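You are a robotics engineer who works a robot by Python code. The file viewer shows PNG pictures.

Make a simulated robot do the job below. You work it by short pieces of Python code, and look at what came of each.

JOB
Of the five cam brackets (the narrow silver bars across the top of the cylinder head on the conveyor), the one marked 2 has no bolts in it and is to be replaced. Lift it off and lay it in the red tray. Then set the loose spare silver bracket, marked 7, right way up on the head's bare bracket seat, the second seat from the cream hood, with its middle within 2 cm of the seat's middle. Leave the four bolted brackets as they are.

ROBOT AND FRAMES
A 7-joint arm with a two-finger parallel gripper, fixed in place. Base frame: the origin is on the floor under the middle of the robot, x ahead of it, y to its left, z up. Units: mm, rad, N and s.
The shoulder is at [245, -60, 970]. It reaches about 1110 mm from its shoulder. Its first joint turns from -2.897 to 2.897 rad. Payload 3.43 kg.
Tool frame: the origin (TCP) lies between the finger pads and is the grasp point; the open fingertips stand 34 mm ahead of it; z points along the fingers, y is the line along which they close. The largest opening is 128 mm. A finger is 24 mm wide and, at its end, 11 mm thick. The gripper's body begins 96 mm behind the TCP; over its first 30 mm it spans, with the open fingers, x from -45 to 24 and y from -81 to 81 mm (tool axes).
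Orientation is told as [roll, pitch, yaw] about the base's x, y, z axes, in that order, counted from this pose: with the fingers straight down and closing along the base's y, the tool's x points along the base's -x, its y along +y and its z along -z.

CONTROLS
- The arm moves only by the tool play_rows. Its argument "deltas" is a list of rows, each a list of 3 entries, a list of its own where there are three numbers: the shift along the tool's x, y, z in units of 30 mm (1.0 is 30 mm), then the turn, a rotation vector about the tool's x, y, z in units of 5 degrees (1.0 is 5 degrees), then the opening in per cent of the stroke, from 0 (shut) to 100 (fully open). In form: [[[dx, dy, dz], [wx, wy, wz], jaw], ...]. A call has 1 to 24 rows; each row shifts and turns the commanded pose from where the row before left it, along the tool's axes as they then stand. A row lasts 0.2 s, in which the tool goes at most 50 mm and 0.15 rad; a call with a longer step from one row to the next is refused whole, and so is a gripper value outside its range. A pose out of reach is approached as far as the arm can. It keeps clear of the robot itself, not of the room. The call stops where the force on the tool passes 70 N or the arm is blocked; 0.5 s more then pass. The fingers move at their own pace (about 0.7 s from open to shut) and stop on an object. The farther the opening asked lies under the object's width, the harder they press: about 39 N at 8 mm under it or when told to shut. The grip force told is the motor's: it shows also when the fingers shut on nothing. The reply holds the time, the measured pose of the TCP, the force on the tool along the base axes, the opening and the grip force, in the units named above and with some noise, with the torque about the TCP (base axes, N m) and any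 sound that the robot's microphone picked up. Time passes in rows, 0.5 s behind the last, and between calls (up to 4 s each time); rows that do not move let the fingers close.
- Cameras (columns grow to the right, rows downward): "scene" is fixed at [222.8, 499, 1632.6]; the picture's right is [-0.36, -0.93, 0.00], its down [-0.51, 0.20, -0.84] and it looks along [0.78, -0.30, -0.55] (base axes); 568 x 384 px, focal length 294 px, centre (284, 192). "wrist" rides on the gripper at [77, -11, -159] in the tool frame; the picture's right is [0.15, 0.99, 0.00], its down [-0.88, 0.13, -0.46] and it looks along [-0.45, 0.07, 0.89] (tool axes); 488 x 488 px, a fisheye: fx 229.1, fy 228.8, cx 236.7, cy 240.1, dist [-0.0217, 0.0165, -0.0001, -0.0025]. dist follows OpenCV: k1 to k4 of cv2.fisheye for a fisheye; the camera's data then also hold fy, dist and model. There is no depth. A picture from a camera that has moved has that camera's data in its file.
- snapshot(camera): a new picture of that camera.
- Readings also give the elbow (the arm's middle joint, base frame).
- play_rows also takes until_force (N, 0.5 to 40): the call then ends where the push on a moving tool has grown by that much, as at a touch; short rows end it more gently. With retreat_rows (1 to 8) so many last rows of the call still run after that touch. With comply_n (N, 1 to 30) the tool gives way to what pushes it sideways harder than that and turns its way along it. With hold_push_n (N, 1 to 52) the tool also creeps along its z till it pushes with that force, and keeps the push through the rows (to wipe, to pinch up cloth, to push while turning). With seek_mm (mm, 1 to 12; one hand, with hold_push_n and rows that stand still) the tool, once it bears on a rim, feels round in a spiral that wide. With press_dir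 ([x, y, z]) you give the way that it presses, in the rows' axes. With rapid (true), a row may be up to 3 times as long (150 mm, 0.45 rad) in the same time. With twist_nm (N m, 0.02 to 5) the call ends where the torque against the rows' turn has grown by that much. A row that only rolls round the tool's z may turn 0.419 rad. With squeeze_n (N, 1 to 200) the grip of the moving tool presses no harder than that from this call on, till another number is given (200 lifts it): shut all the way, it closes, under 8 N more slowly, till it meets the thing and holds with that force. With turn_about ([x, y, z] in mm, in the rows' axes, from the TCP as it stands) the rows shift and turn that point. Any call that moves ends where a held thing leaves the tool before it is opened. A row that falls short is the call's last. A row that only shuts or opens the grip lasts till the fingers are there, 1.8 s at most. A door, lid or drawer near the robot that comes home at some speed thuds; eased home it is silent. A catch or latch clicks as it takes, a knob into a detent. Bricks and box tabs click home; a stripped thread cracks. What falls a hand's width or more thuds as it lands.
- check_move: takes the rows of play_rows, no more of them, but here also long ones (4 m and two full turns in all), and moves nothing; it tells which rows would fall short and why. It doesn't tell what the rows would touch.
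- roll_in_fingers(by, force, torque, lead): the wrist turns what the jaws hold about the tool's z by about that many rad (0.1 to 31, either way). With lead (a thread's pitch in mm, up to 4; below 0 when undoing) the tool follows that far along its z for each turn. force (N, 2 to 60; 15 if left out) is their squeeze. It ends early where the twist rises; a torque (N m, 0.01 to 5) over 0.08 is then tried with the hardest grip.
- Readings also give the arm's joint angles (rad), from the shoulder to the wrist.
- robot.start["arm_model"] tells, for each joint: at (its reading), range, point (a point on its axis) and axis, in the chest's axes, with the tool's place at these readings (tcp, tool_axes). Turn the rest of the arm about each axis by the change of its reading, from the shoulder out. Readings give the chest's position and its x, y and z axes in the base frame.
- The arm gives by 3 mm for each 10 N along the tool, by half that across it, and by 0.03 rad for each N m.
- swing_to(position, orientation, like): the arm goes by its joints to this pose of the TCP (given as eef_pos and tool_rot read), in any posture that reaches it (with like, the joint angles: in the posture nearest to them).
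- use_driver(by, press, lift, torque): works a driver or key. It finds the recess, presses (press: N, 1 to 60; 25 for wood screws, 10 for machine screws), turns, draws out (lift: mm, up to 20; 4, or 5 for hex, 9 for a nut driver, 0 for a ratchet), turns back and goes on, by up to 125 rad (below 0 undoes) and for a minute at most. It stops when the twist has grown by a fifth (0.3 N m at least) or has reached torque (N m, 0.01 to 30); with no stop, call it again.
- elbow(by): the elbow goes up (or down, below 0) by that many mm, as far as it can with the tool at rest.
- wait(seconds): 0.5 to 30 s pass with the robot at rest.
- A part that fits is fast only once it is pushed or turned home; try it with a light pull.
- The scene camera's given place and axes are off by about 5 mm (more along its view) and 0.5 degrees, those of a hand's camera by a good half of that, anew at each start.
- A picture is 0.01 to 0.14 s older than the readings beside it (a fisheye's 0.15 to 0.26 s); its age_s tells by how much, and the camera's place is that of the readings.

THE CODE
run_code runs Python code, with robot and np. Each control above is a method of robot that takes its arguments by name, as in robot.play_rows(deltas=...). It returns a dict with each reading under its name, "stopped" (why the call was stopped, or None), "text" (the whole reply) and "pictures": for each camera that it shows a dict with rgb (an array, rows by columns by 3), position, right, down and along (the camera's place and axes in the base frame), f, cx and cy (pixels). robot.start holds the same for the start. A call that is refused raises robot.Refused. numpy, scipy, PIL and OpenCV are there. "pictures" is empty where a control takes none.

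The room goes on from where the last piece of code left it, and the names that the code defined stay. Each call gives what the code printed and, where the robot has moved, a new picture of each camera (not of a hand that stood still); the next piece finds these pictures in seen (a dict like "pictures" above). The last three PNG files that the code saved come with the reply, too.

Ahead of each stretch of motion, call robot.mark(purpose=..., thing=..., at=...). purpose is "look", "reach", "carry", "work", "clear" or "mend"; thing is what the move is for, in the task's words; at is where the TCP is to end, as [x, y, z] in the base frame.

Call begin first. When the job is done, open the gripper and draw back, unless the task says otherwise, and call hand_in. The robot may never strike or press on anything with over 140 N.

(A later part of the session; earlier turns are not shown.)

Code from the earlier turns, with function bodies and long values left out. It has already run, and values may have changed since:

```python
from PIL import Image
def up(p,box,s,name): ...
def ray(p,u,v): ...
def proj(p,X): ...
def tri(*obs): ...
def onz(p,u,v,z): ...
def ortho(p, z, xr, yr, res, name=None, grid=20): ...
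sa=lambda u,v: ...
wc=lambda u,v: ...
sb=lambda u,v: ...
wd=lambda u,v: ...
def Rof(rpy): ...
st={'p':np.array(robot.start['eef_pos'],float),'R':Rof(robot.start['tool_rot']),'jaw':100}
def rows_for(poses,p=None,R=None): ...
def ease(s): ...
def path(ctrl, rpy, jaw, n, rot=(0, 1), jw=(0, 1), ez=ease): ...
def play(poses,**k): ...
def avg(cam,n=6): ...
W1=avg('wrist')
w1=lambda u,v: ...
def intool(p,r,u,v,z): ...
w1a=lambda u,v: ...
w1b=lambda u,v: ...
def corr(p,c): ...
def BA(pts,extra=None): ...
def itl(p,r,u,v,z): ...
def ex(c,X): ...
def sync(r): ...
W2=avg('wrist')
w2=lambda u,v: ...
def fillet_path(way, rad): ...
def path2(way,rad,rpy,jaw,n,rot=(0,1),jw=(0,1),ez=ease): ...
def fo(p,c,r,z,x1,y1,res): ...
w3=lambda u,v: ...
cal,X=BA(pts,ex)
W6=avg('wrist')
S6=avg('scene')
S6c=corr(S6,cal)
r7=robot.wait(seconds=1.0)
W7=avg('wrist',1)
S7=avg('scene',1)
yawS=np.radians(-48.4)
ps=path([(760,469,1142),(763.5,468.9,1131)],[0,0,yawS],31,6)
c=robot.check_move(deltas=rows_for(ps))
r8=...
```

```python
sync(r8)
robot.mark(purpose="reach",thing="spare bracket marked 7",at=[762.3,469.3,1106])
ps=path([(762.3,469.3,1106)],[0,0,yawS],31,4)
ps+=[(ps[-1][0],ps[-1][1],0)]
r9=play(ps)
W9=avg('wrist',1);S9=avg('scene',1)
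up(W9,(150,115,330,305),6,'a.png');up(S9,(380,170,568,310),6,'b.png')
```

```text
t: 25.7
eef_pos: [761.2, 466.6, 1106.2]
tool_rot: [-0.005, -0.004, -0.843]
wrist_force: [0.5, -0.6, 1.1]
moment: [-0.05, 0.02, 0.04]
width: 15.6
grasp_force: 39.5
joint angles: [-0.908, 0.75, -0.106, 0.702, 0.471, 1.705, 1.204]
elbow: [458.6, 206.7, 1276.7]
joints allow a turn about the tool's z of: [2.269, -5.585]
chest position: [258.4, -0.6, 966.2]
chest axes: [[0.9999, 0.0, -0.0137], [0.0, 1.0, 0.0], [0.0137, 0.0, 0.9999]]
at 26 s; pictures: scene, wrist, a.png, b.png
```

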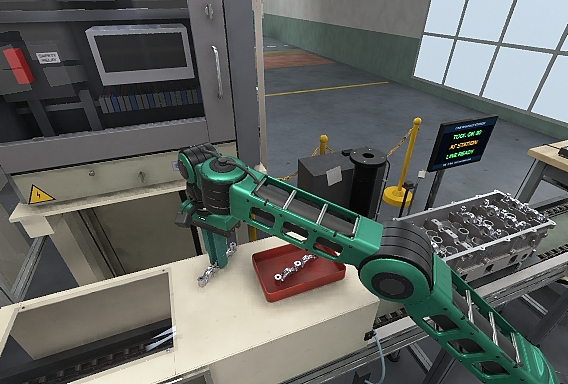

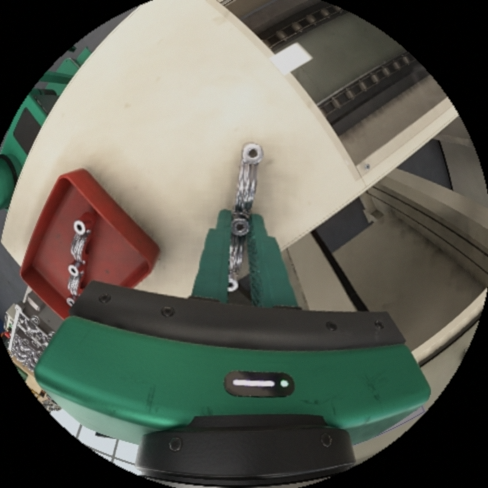

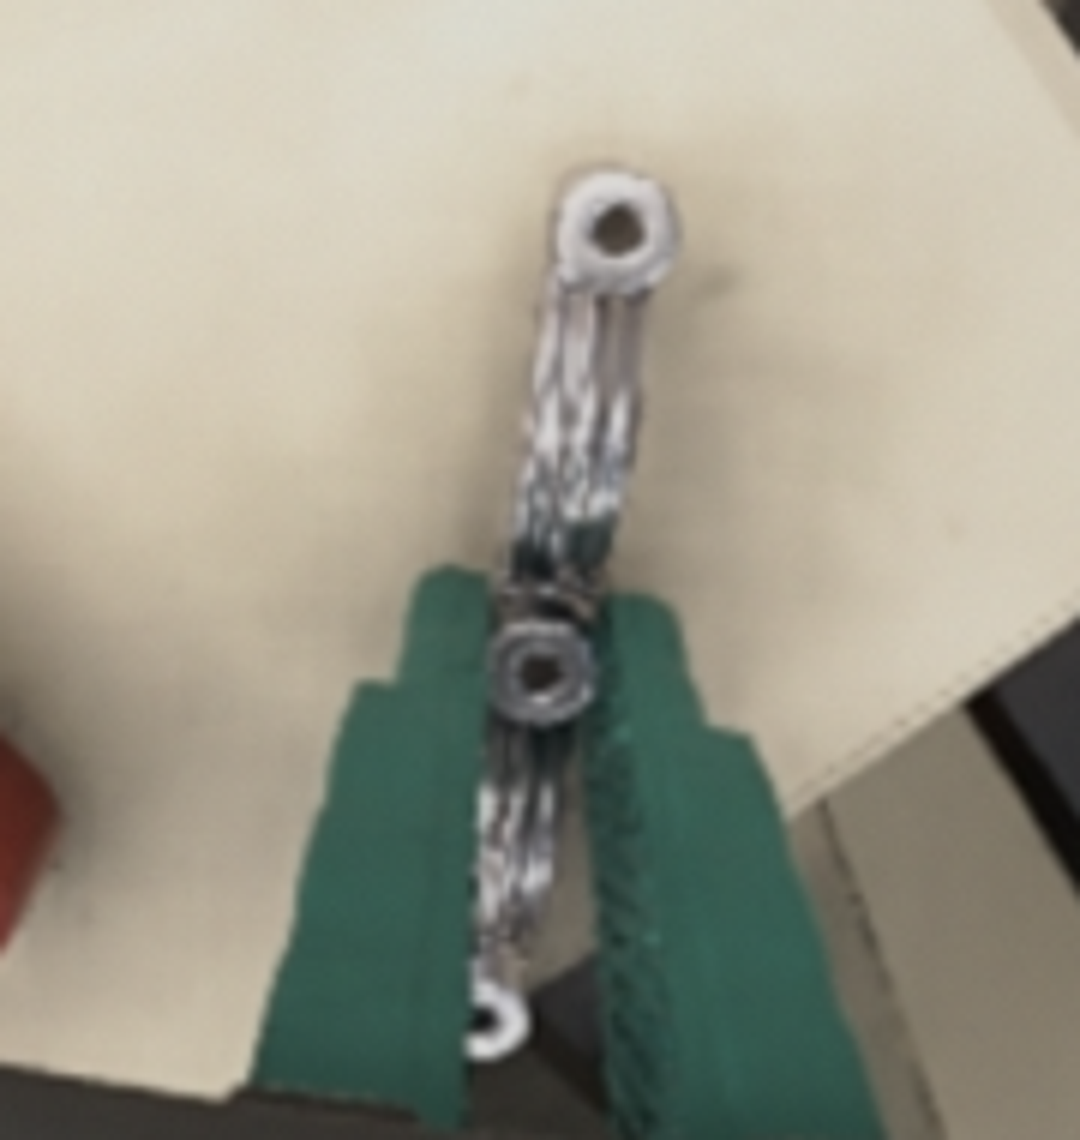

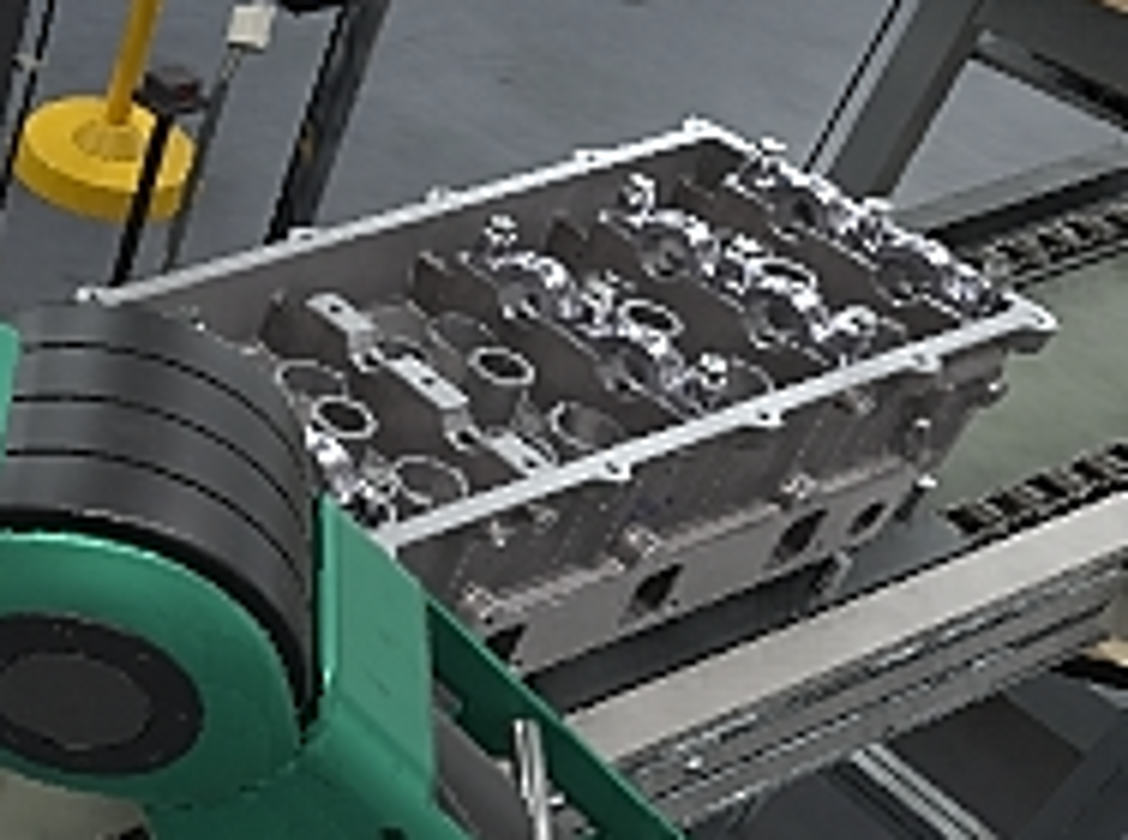

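```python
sync(r9)
def trap(s,a=0.27):
    v=1/(1-a)
    return v*s*s/(2*a) if s<a else (1-v*(1-s)**2/(2*a) if s>1-a else v*(s-a/2))
ps=path2([(761.2,466.6,1190),(680.5,-232,1185),(680.5,-232,1080)],[(50,70),(130,75)],[0,0,0],0,24,rot=(0.2,0.8),ez=trap)
print([p[0].round().tolist() for p in ps])
c=robot.check_move(deltas=rows_for(ps));print(c['text'])
if 'every row is in reach' in c['text']:
    robot.mark(purpose="carry",thing="spare bracket marked 7, to the bare bracket seat",at=[680.5,-232,1080])
    r10=play(ps)
    W10=avg('wrist',1);S10=avg('scene',1)
    up(W10,(150,115,330,305),6,'a.png');up(S10,(410,195,500,265),12,'b.png')
    ortho(corr(W10,cal),1015.5,(570,800),(-360,-70),0.25,'c.png',20);
```

```text
[[761.0, 467.0, 1110.0], [761.0, 467.0, 1121.0], [761.0, 467.0, 1139.0], [761.0, 461.0, 1164.0], [758.0, 436.0, 1184.0], [753.0, 396.0, 1189.0], [748.0, 350.0, 1189.0], [742.0, 303.0, 1189.0], [737.0, 255.0, 1188.0], [731.0, 208.0, 1188.0], [726.0, 161.0, 1188.0], [720.0, 114.0, 1187.0], [715.0, 66.0, 1187.0], [709.0, 19.0, 1187.0], [704.0, -28.0, 1186.0], [699.0, -76.0, 1186.0], [693.0, -123.0, 1185.0], [688.0, -169.0, 1179.0], [684.0, -205.0, 1163.0], [681.0, -226.0, 1138.0], [681.0, -232.0, 1113.0], [680.0, -232.0, 1095.0], [680.0, -232.0, 1084.0], [680.0, -232.0, 1080.0]]
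every row is in reach
t: 31.5
eef_pos: [682.6, -229.9, 1078.9]
tool_rot: [0.003, -0.001, 0.003]
wrist_force: [1.4, 0.4, -0.3]
moment: [-0.01, -0.01, 0.0]
width: 15.6
grasp_force: 39.3
joint angles: [0.065, 0.03, -0.34, 1.859, -0.054, 1.241, -0.358]
elbow: [296.3, -78.5, 1423.6]
joints allow a turn about the tool's z of: [3.316, -2.618]
chest position: [258.4, -0.7, 966.1]
chest axes: [[0.9999, 0.0, -0.0137], [0.0, 1.0, 0.0], [0.0137, 0.0, 0.9999]]
at 32 s; pictures: scene, wrist, a.png, b.png, c.png
```

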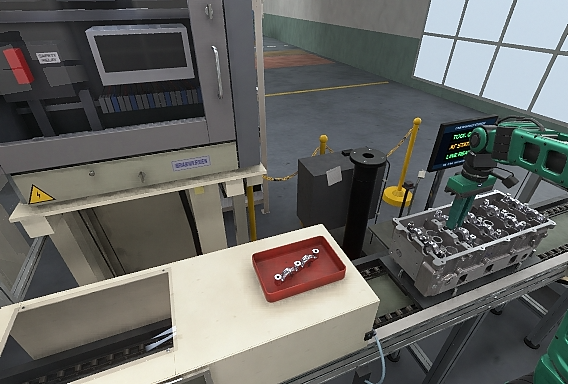

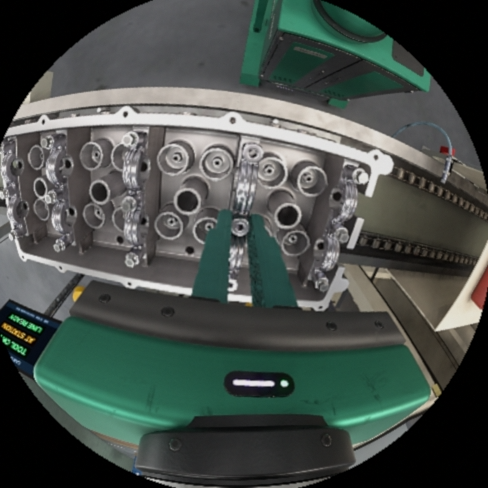

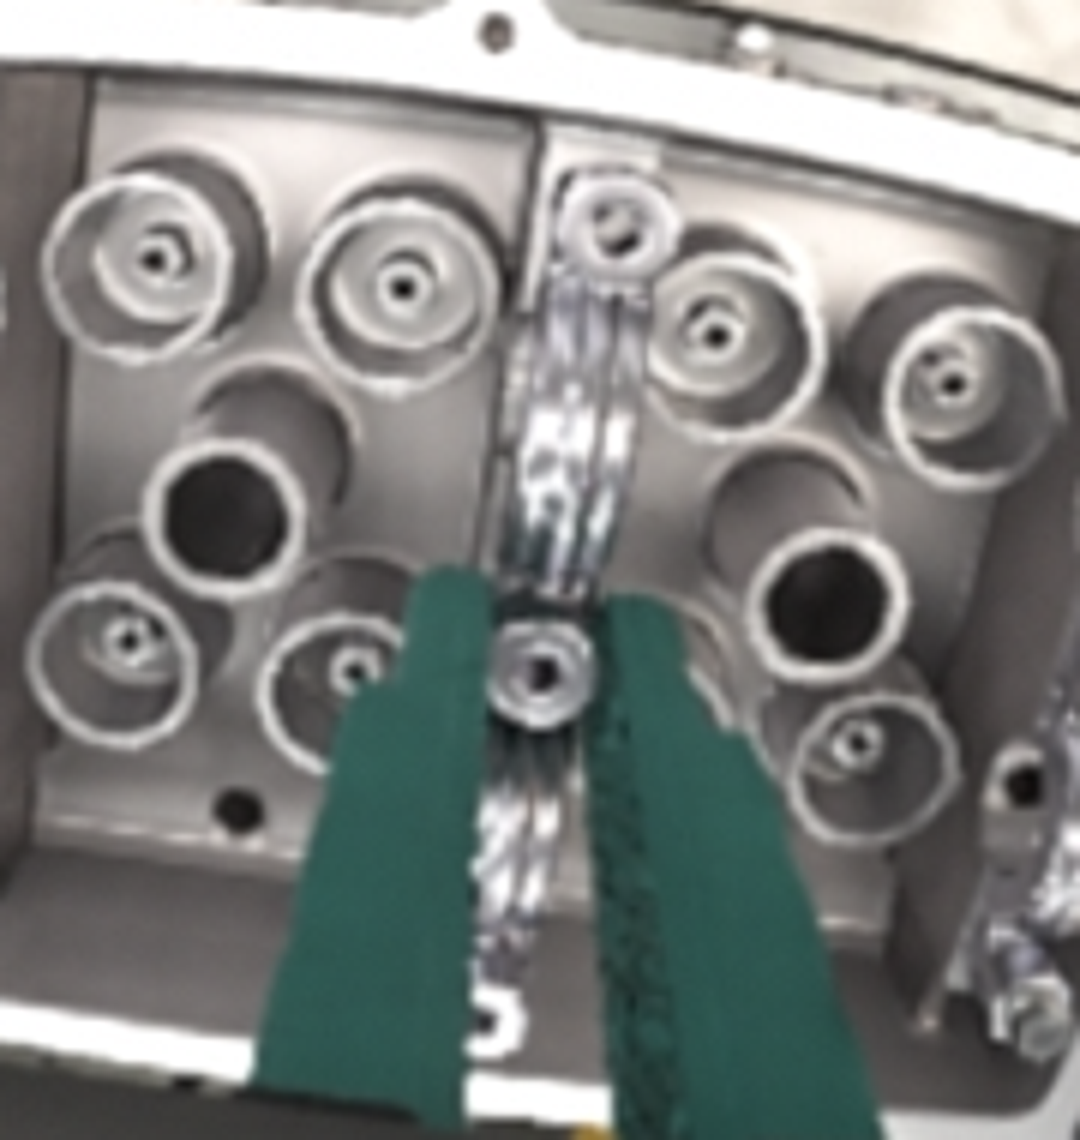

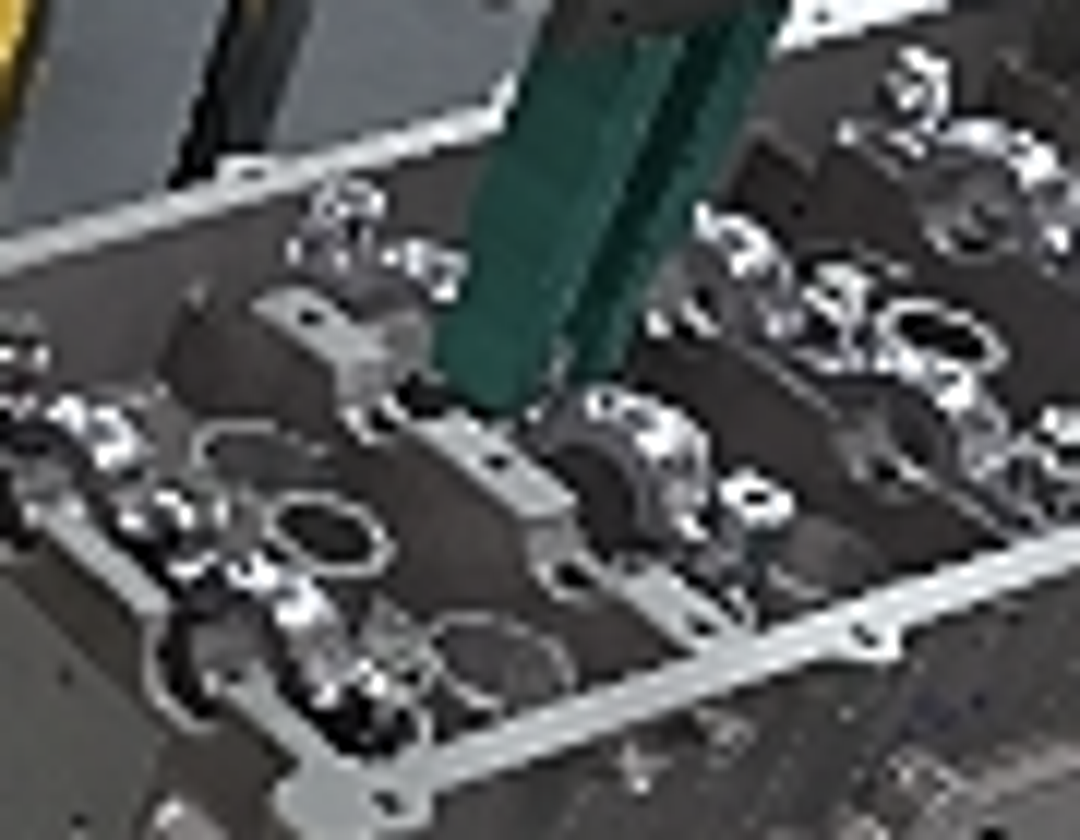

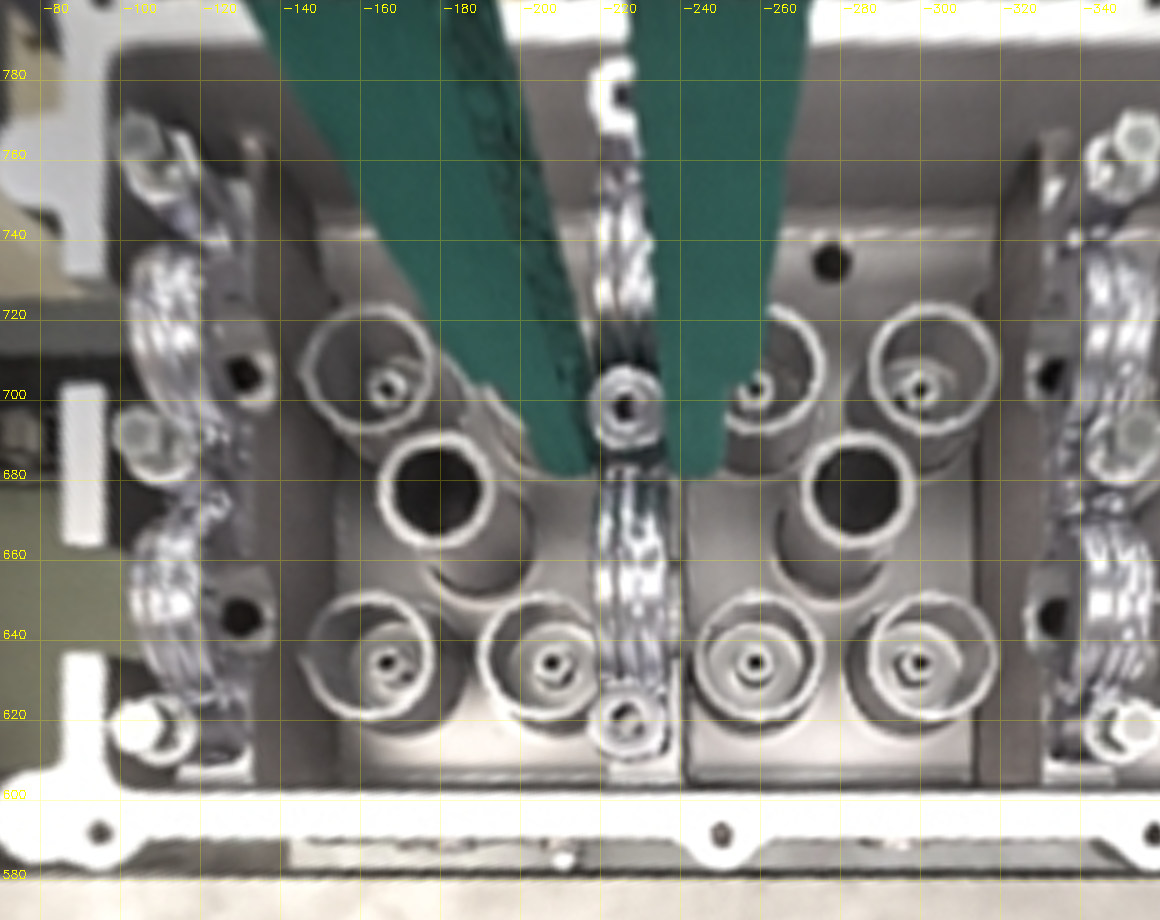

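```python
sync(r10)
robot.mark(purpose="carry",thing="spare bracket marked 7, onto the bare bracket seat",at=[680.5,-231.7,1057.7])
ps=path([(680.5,-231.7,1072),(680.5,-231.7,1064)],[0,0,0],0,4,ez=lambda s:s)
for z in np.arange(1062,1050,-1.5): ps.append((np.array([680.5,-231.7,z]),ps[-1][1],0))
r11=play(ps,until_force=4)
W11=avg('wrist',1);S11=avg('scene',1)
up(W11,(150,115,330,305),6,'a.png');up(S11,(410,195,500,265),12,'b.png')
A=ortho(corr(W2,cal),1037,(585,795),(-295,-170),0.2);B=ortho(corr(W11,cal),1037,(585,795),(-295,-170),0.2)
Image.fromarray(np.hstack([A,B])).save('c.png')
```

```text
t: 33.8
eef_pos: [678.5, -232.3, 1057.9]
tool_rot: [0.001, -0.002, -0.005]
wrist_force: [0.5, 0.6, -0.7]
moment: [0.0, -0.1, -0.01]
width: 15.6
grasp_force: 39.2
joint angles: [0.072, 0.038, -0.344, 1.899, -0.058, 1.192, -0.354]
elbow: [299.5, -77.7, 1424.8]
joints allow a turn about the tool's z of: [3.316, -2.618]
chest position: [258.3, -0.7, 966.2]
chest axes: [[0.9999, 0.0, -0.0137], [0.0, 1.0, 0.0], [0.0137, 0.0, 0.9999]]
stopped in row 9: the force on the tool changed by as much as was asked; the commanded pose now lies on the row's line, as far along as the tool got
at 34 s; pictures: scene, wrist, a.png, b.png, c.png
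```

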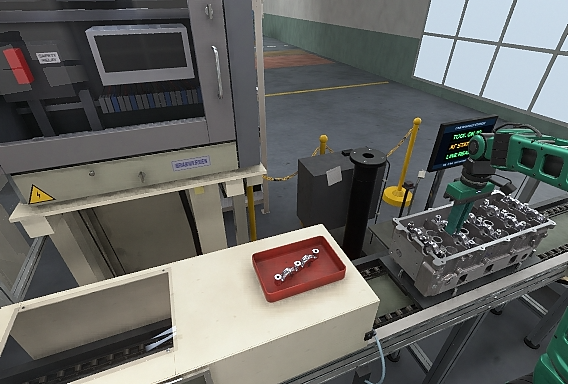

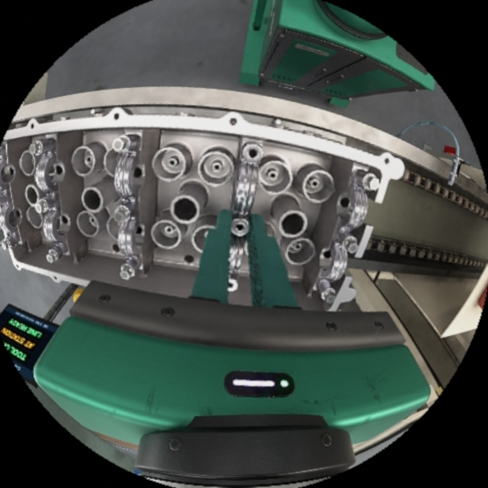

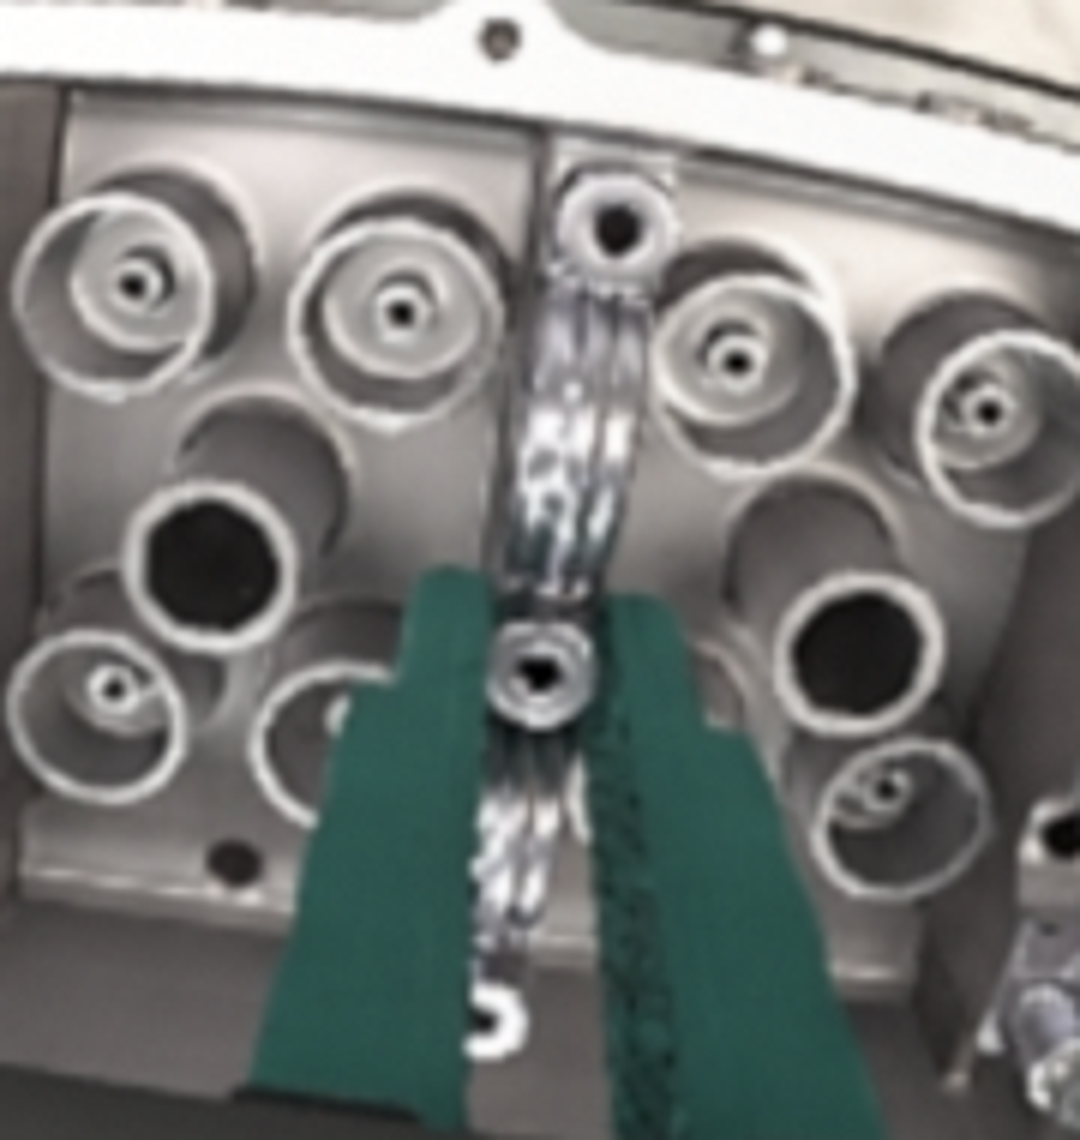

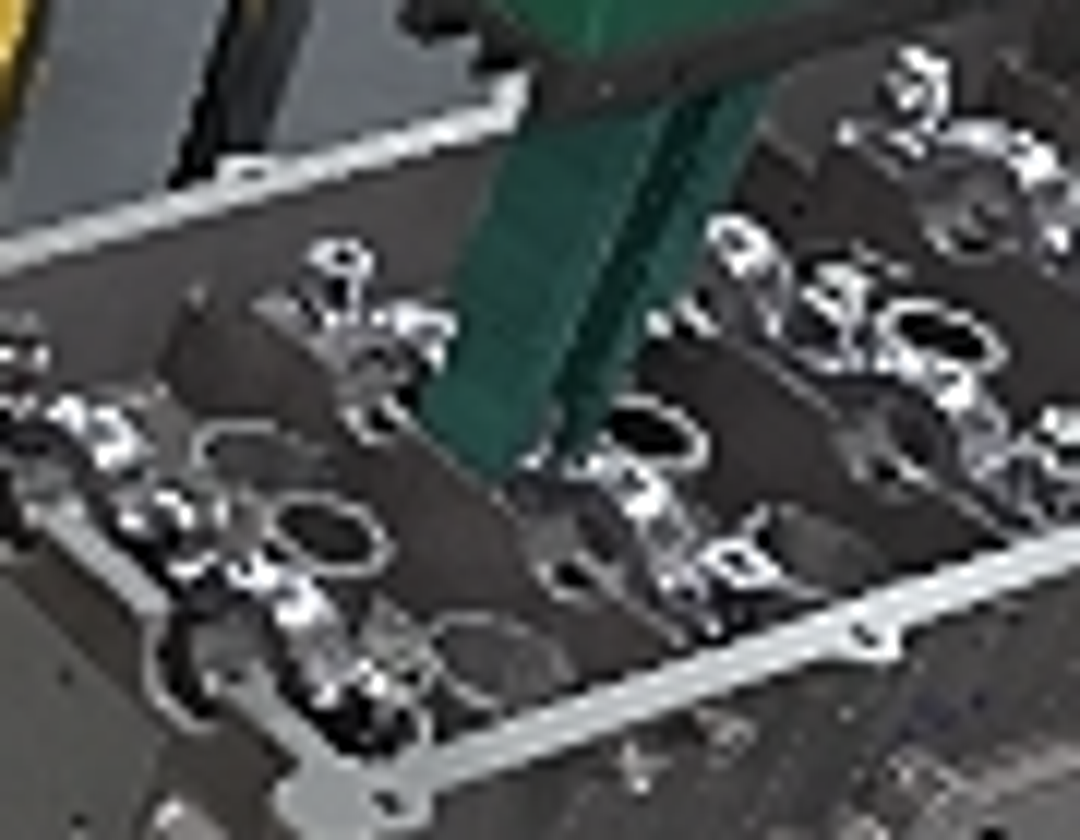

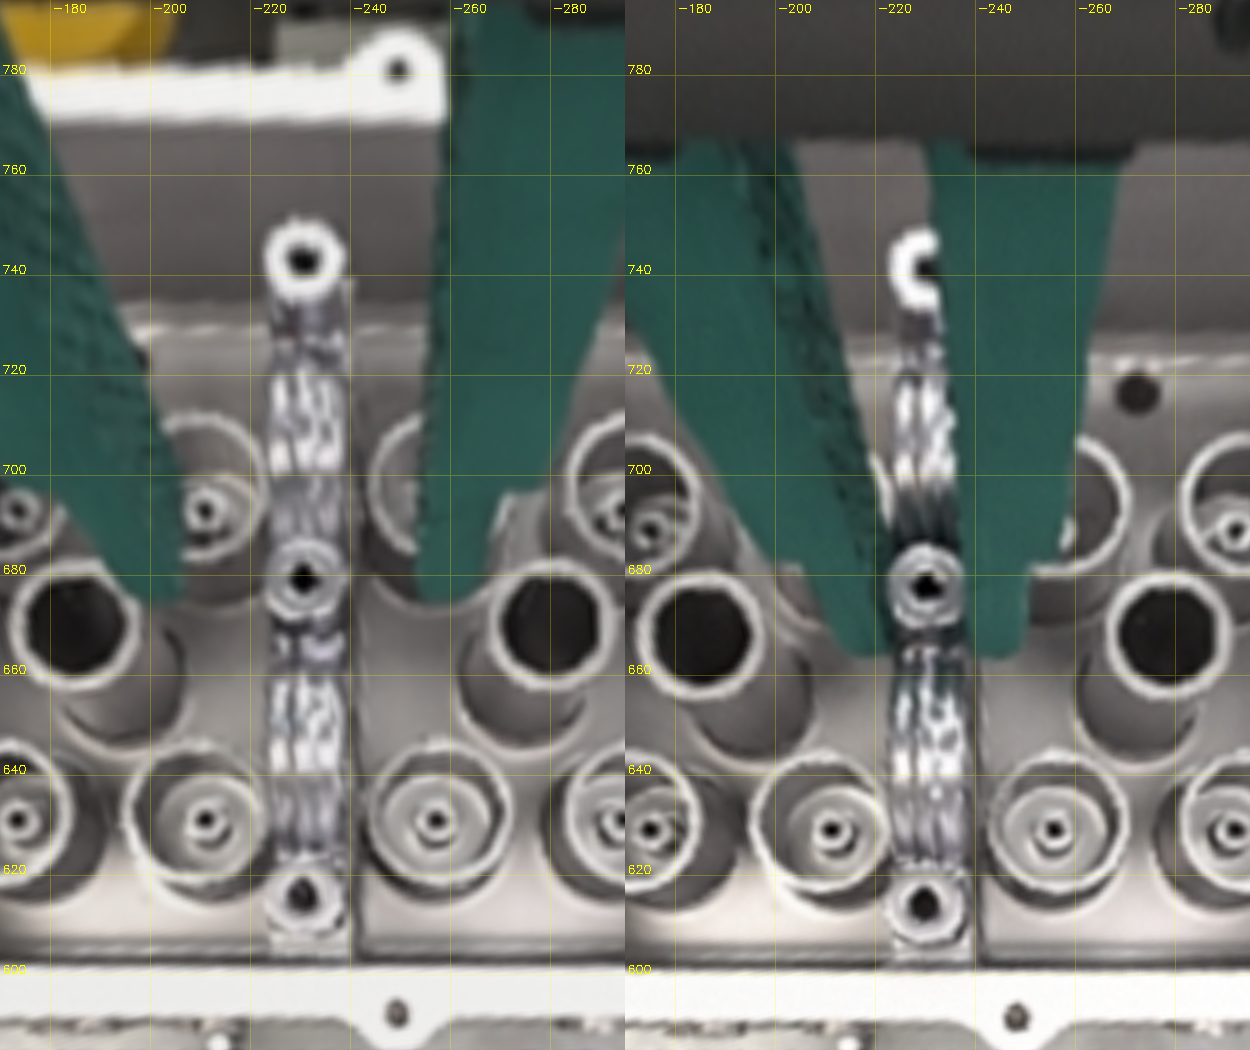

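```python
sync(r11)
robot.mark(purpose="clear",thing="spare bracket marked 7",at=[670,-232,1190])
first=[(st['p'].copy(),st['R'].copy(),31)];st['jaw']=31
ps=first+path([(678.5,-232.3,1130),(678.5,-232.3,1160),(670,-232,1190)],[0,0,0],100,9,jw=(0.45,1))
r12=play(ps)
print(robot.wait(seconds=1.0)['text'])
W12=avg('wrist',1);S12=avg('scene',1)
up(S12,(240,170,568,320),4,'b.png')
A=ortho(corr(W1,cal),1037,(575,800),(-570,-80),0.4);B=ortho(corr(W12,cal),1037,(575,800),(-570,-80),0.4)
Image.fromarray(np.vstack([A,B])).save('c.png')
up(S12,(410,195,500,265),12,'a.png')
```

```text
t: 37.3
eef_pos: [670.4, -230.7, 1190.2]
tool_rot: [0.005, 0.006, 0.0]
wrist_force: [0.6, -0.4, -0.6]
moment: [0.01, -0.06, 0.01]
width: 127.9
grasp_force: 0.1
joint angles: [0.087, -0.01, -0.33, 1.623, -0.103, 1.524, -0.314]
elbow: [278.2, -78.0, 1424.3]
joints allow a turn about the tool's z of: [3.491, -3.665]
chest position: [258.4, -0.7, 966.2]
chest axes: [[0.9999, 0.0, -0.0137], [0.0, 1.0, 0.0], [0.0137, 0.0, 0.9999]]
t: 38.3
eef_pos: [670.4, -230.8, 1190.4]
tool_rot: [0.005, 0.004, 0.0]
wrist_force: [0.0, -0.4, 0.5]
mean force: [0.15, -0.24, -0.18]
moment: [0.02, 0.01, -0.01]
width: 127.9
grasp_force: 0.0
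joint angles: [0.087, -0.01, -0.33, 1.621, -0.103, 1.524, -0.314]
elbow: [278.2, -78.0, 1424.3]
chest position: [258.4, -0.7, 966.2]
chest axes: [[0.9999, 0.0, -0.0137], [0.0, 1.0, 0.0], [0.0137, 0.0, 0.9999]]
at 38 s; pictures: scene, wrist, b.png, c.png, a.png
```

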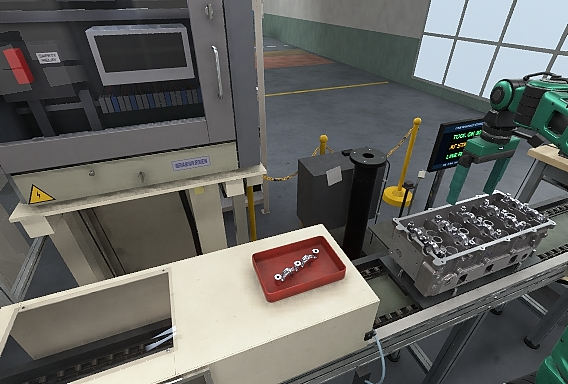

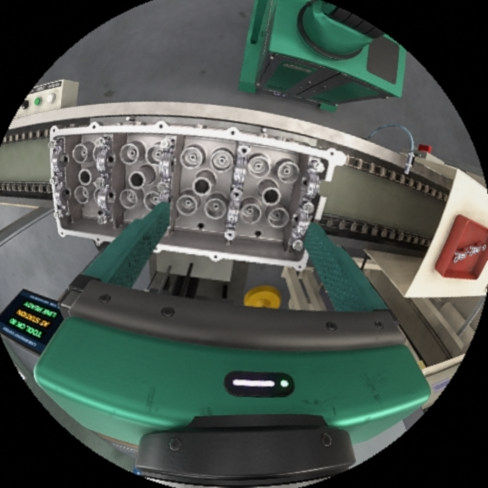

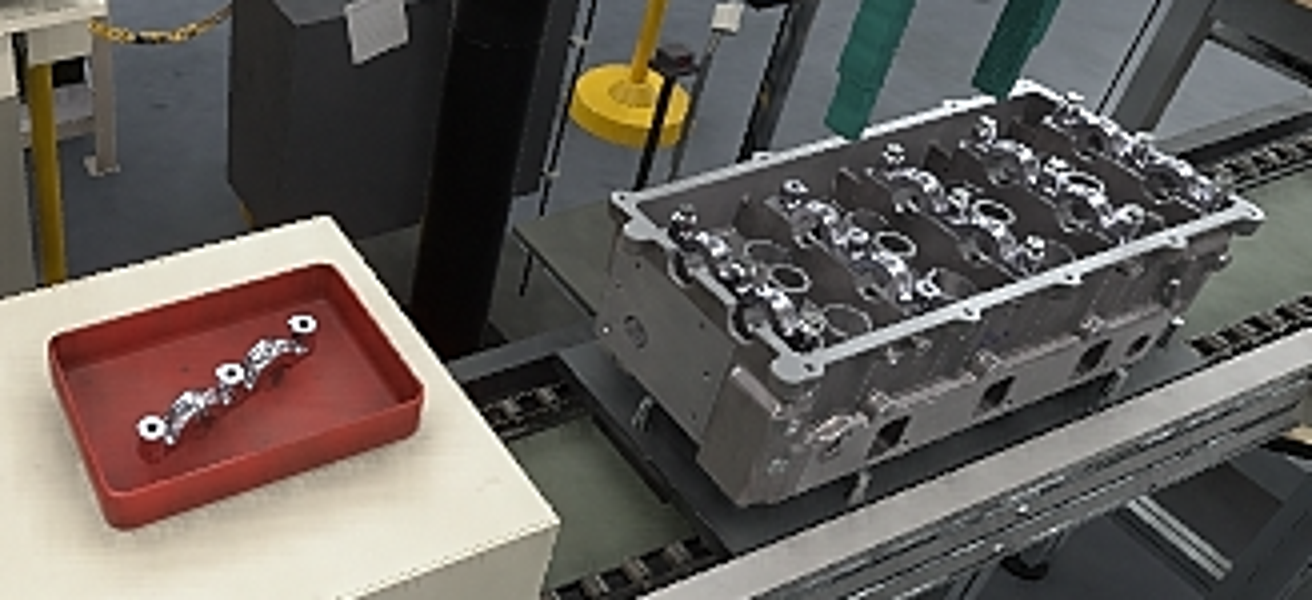

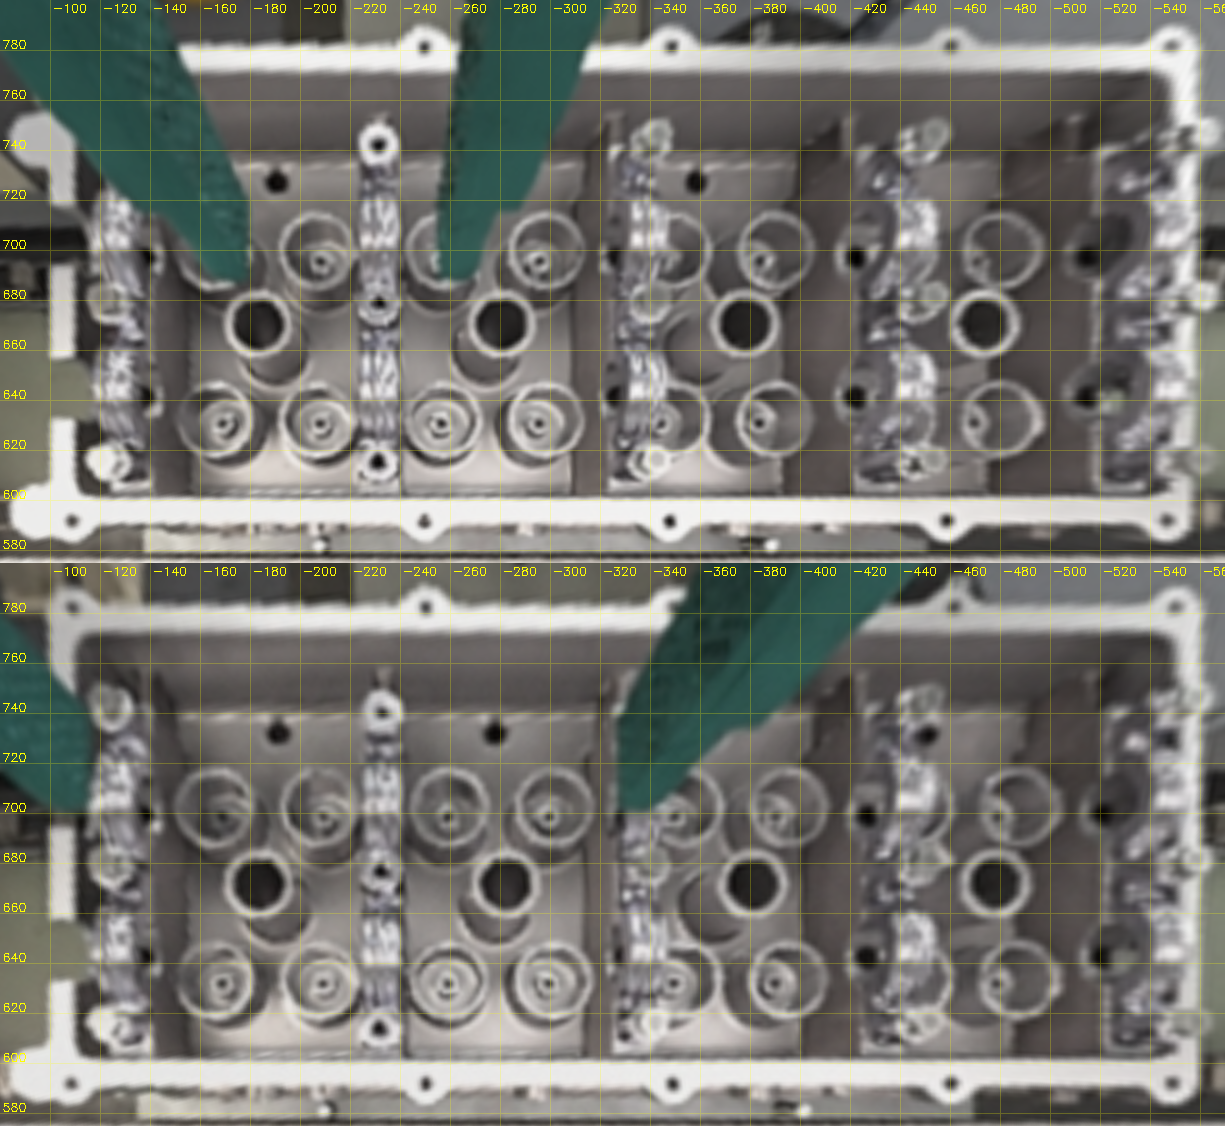

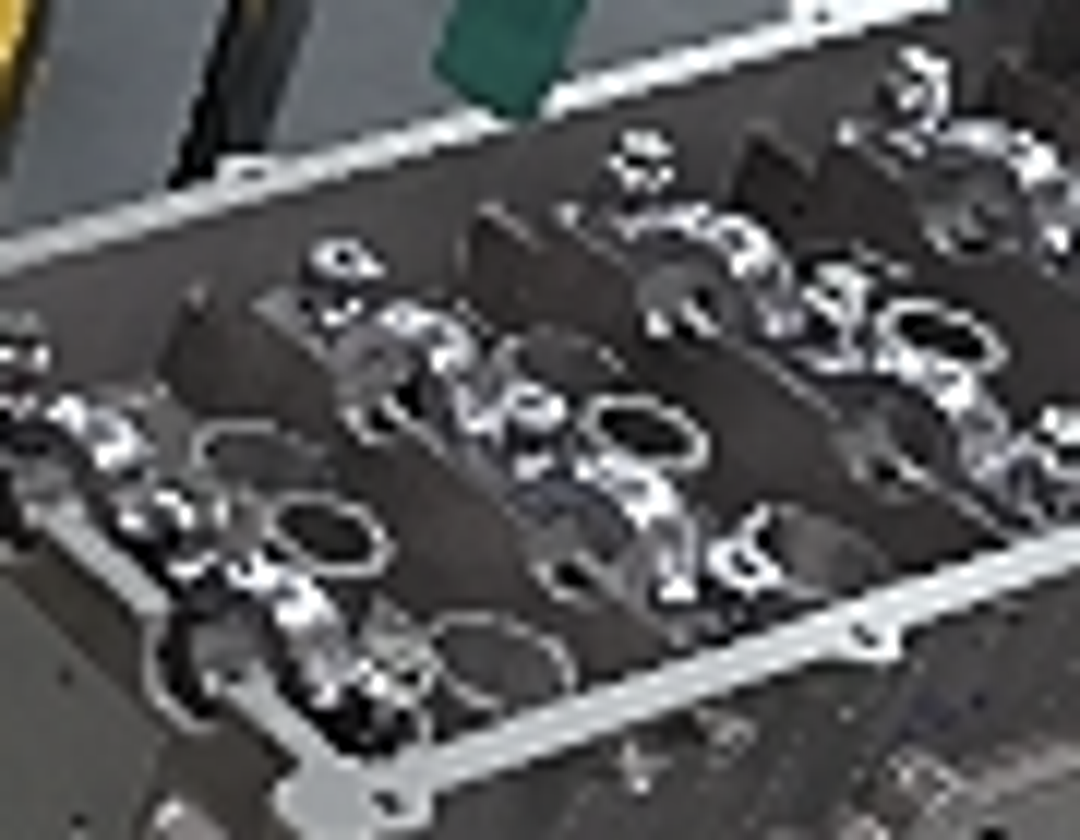

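Request:
hand_in()

```text
Handed in.
```

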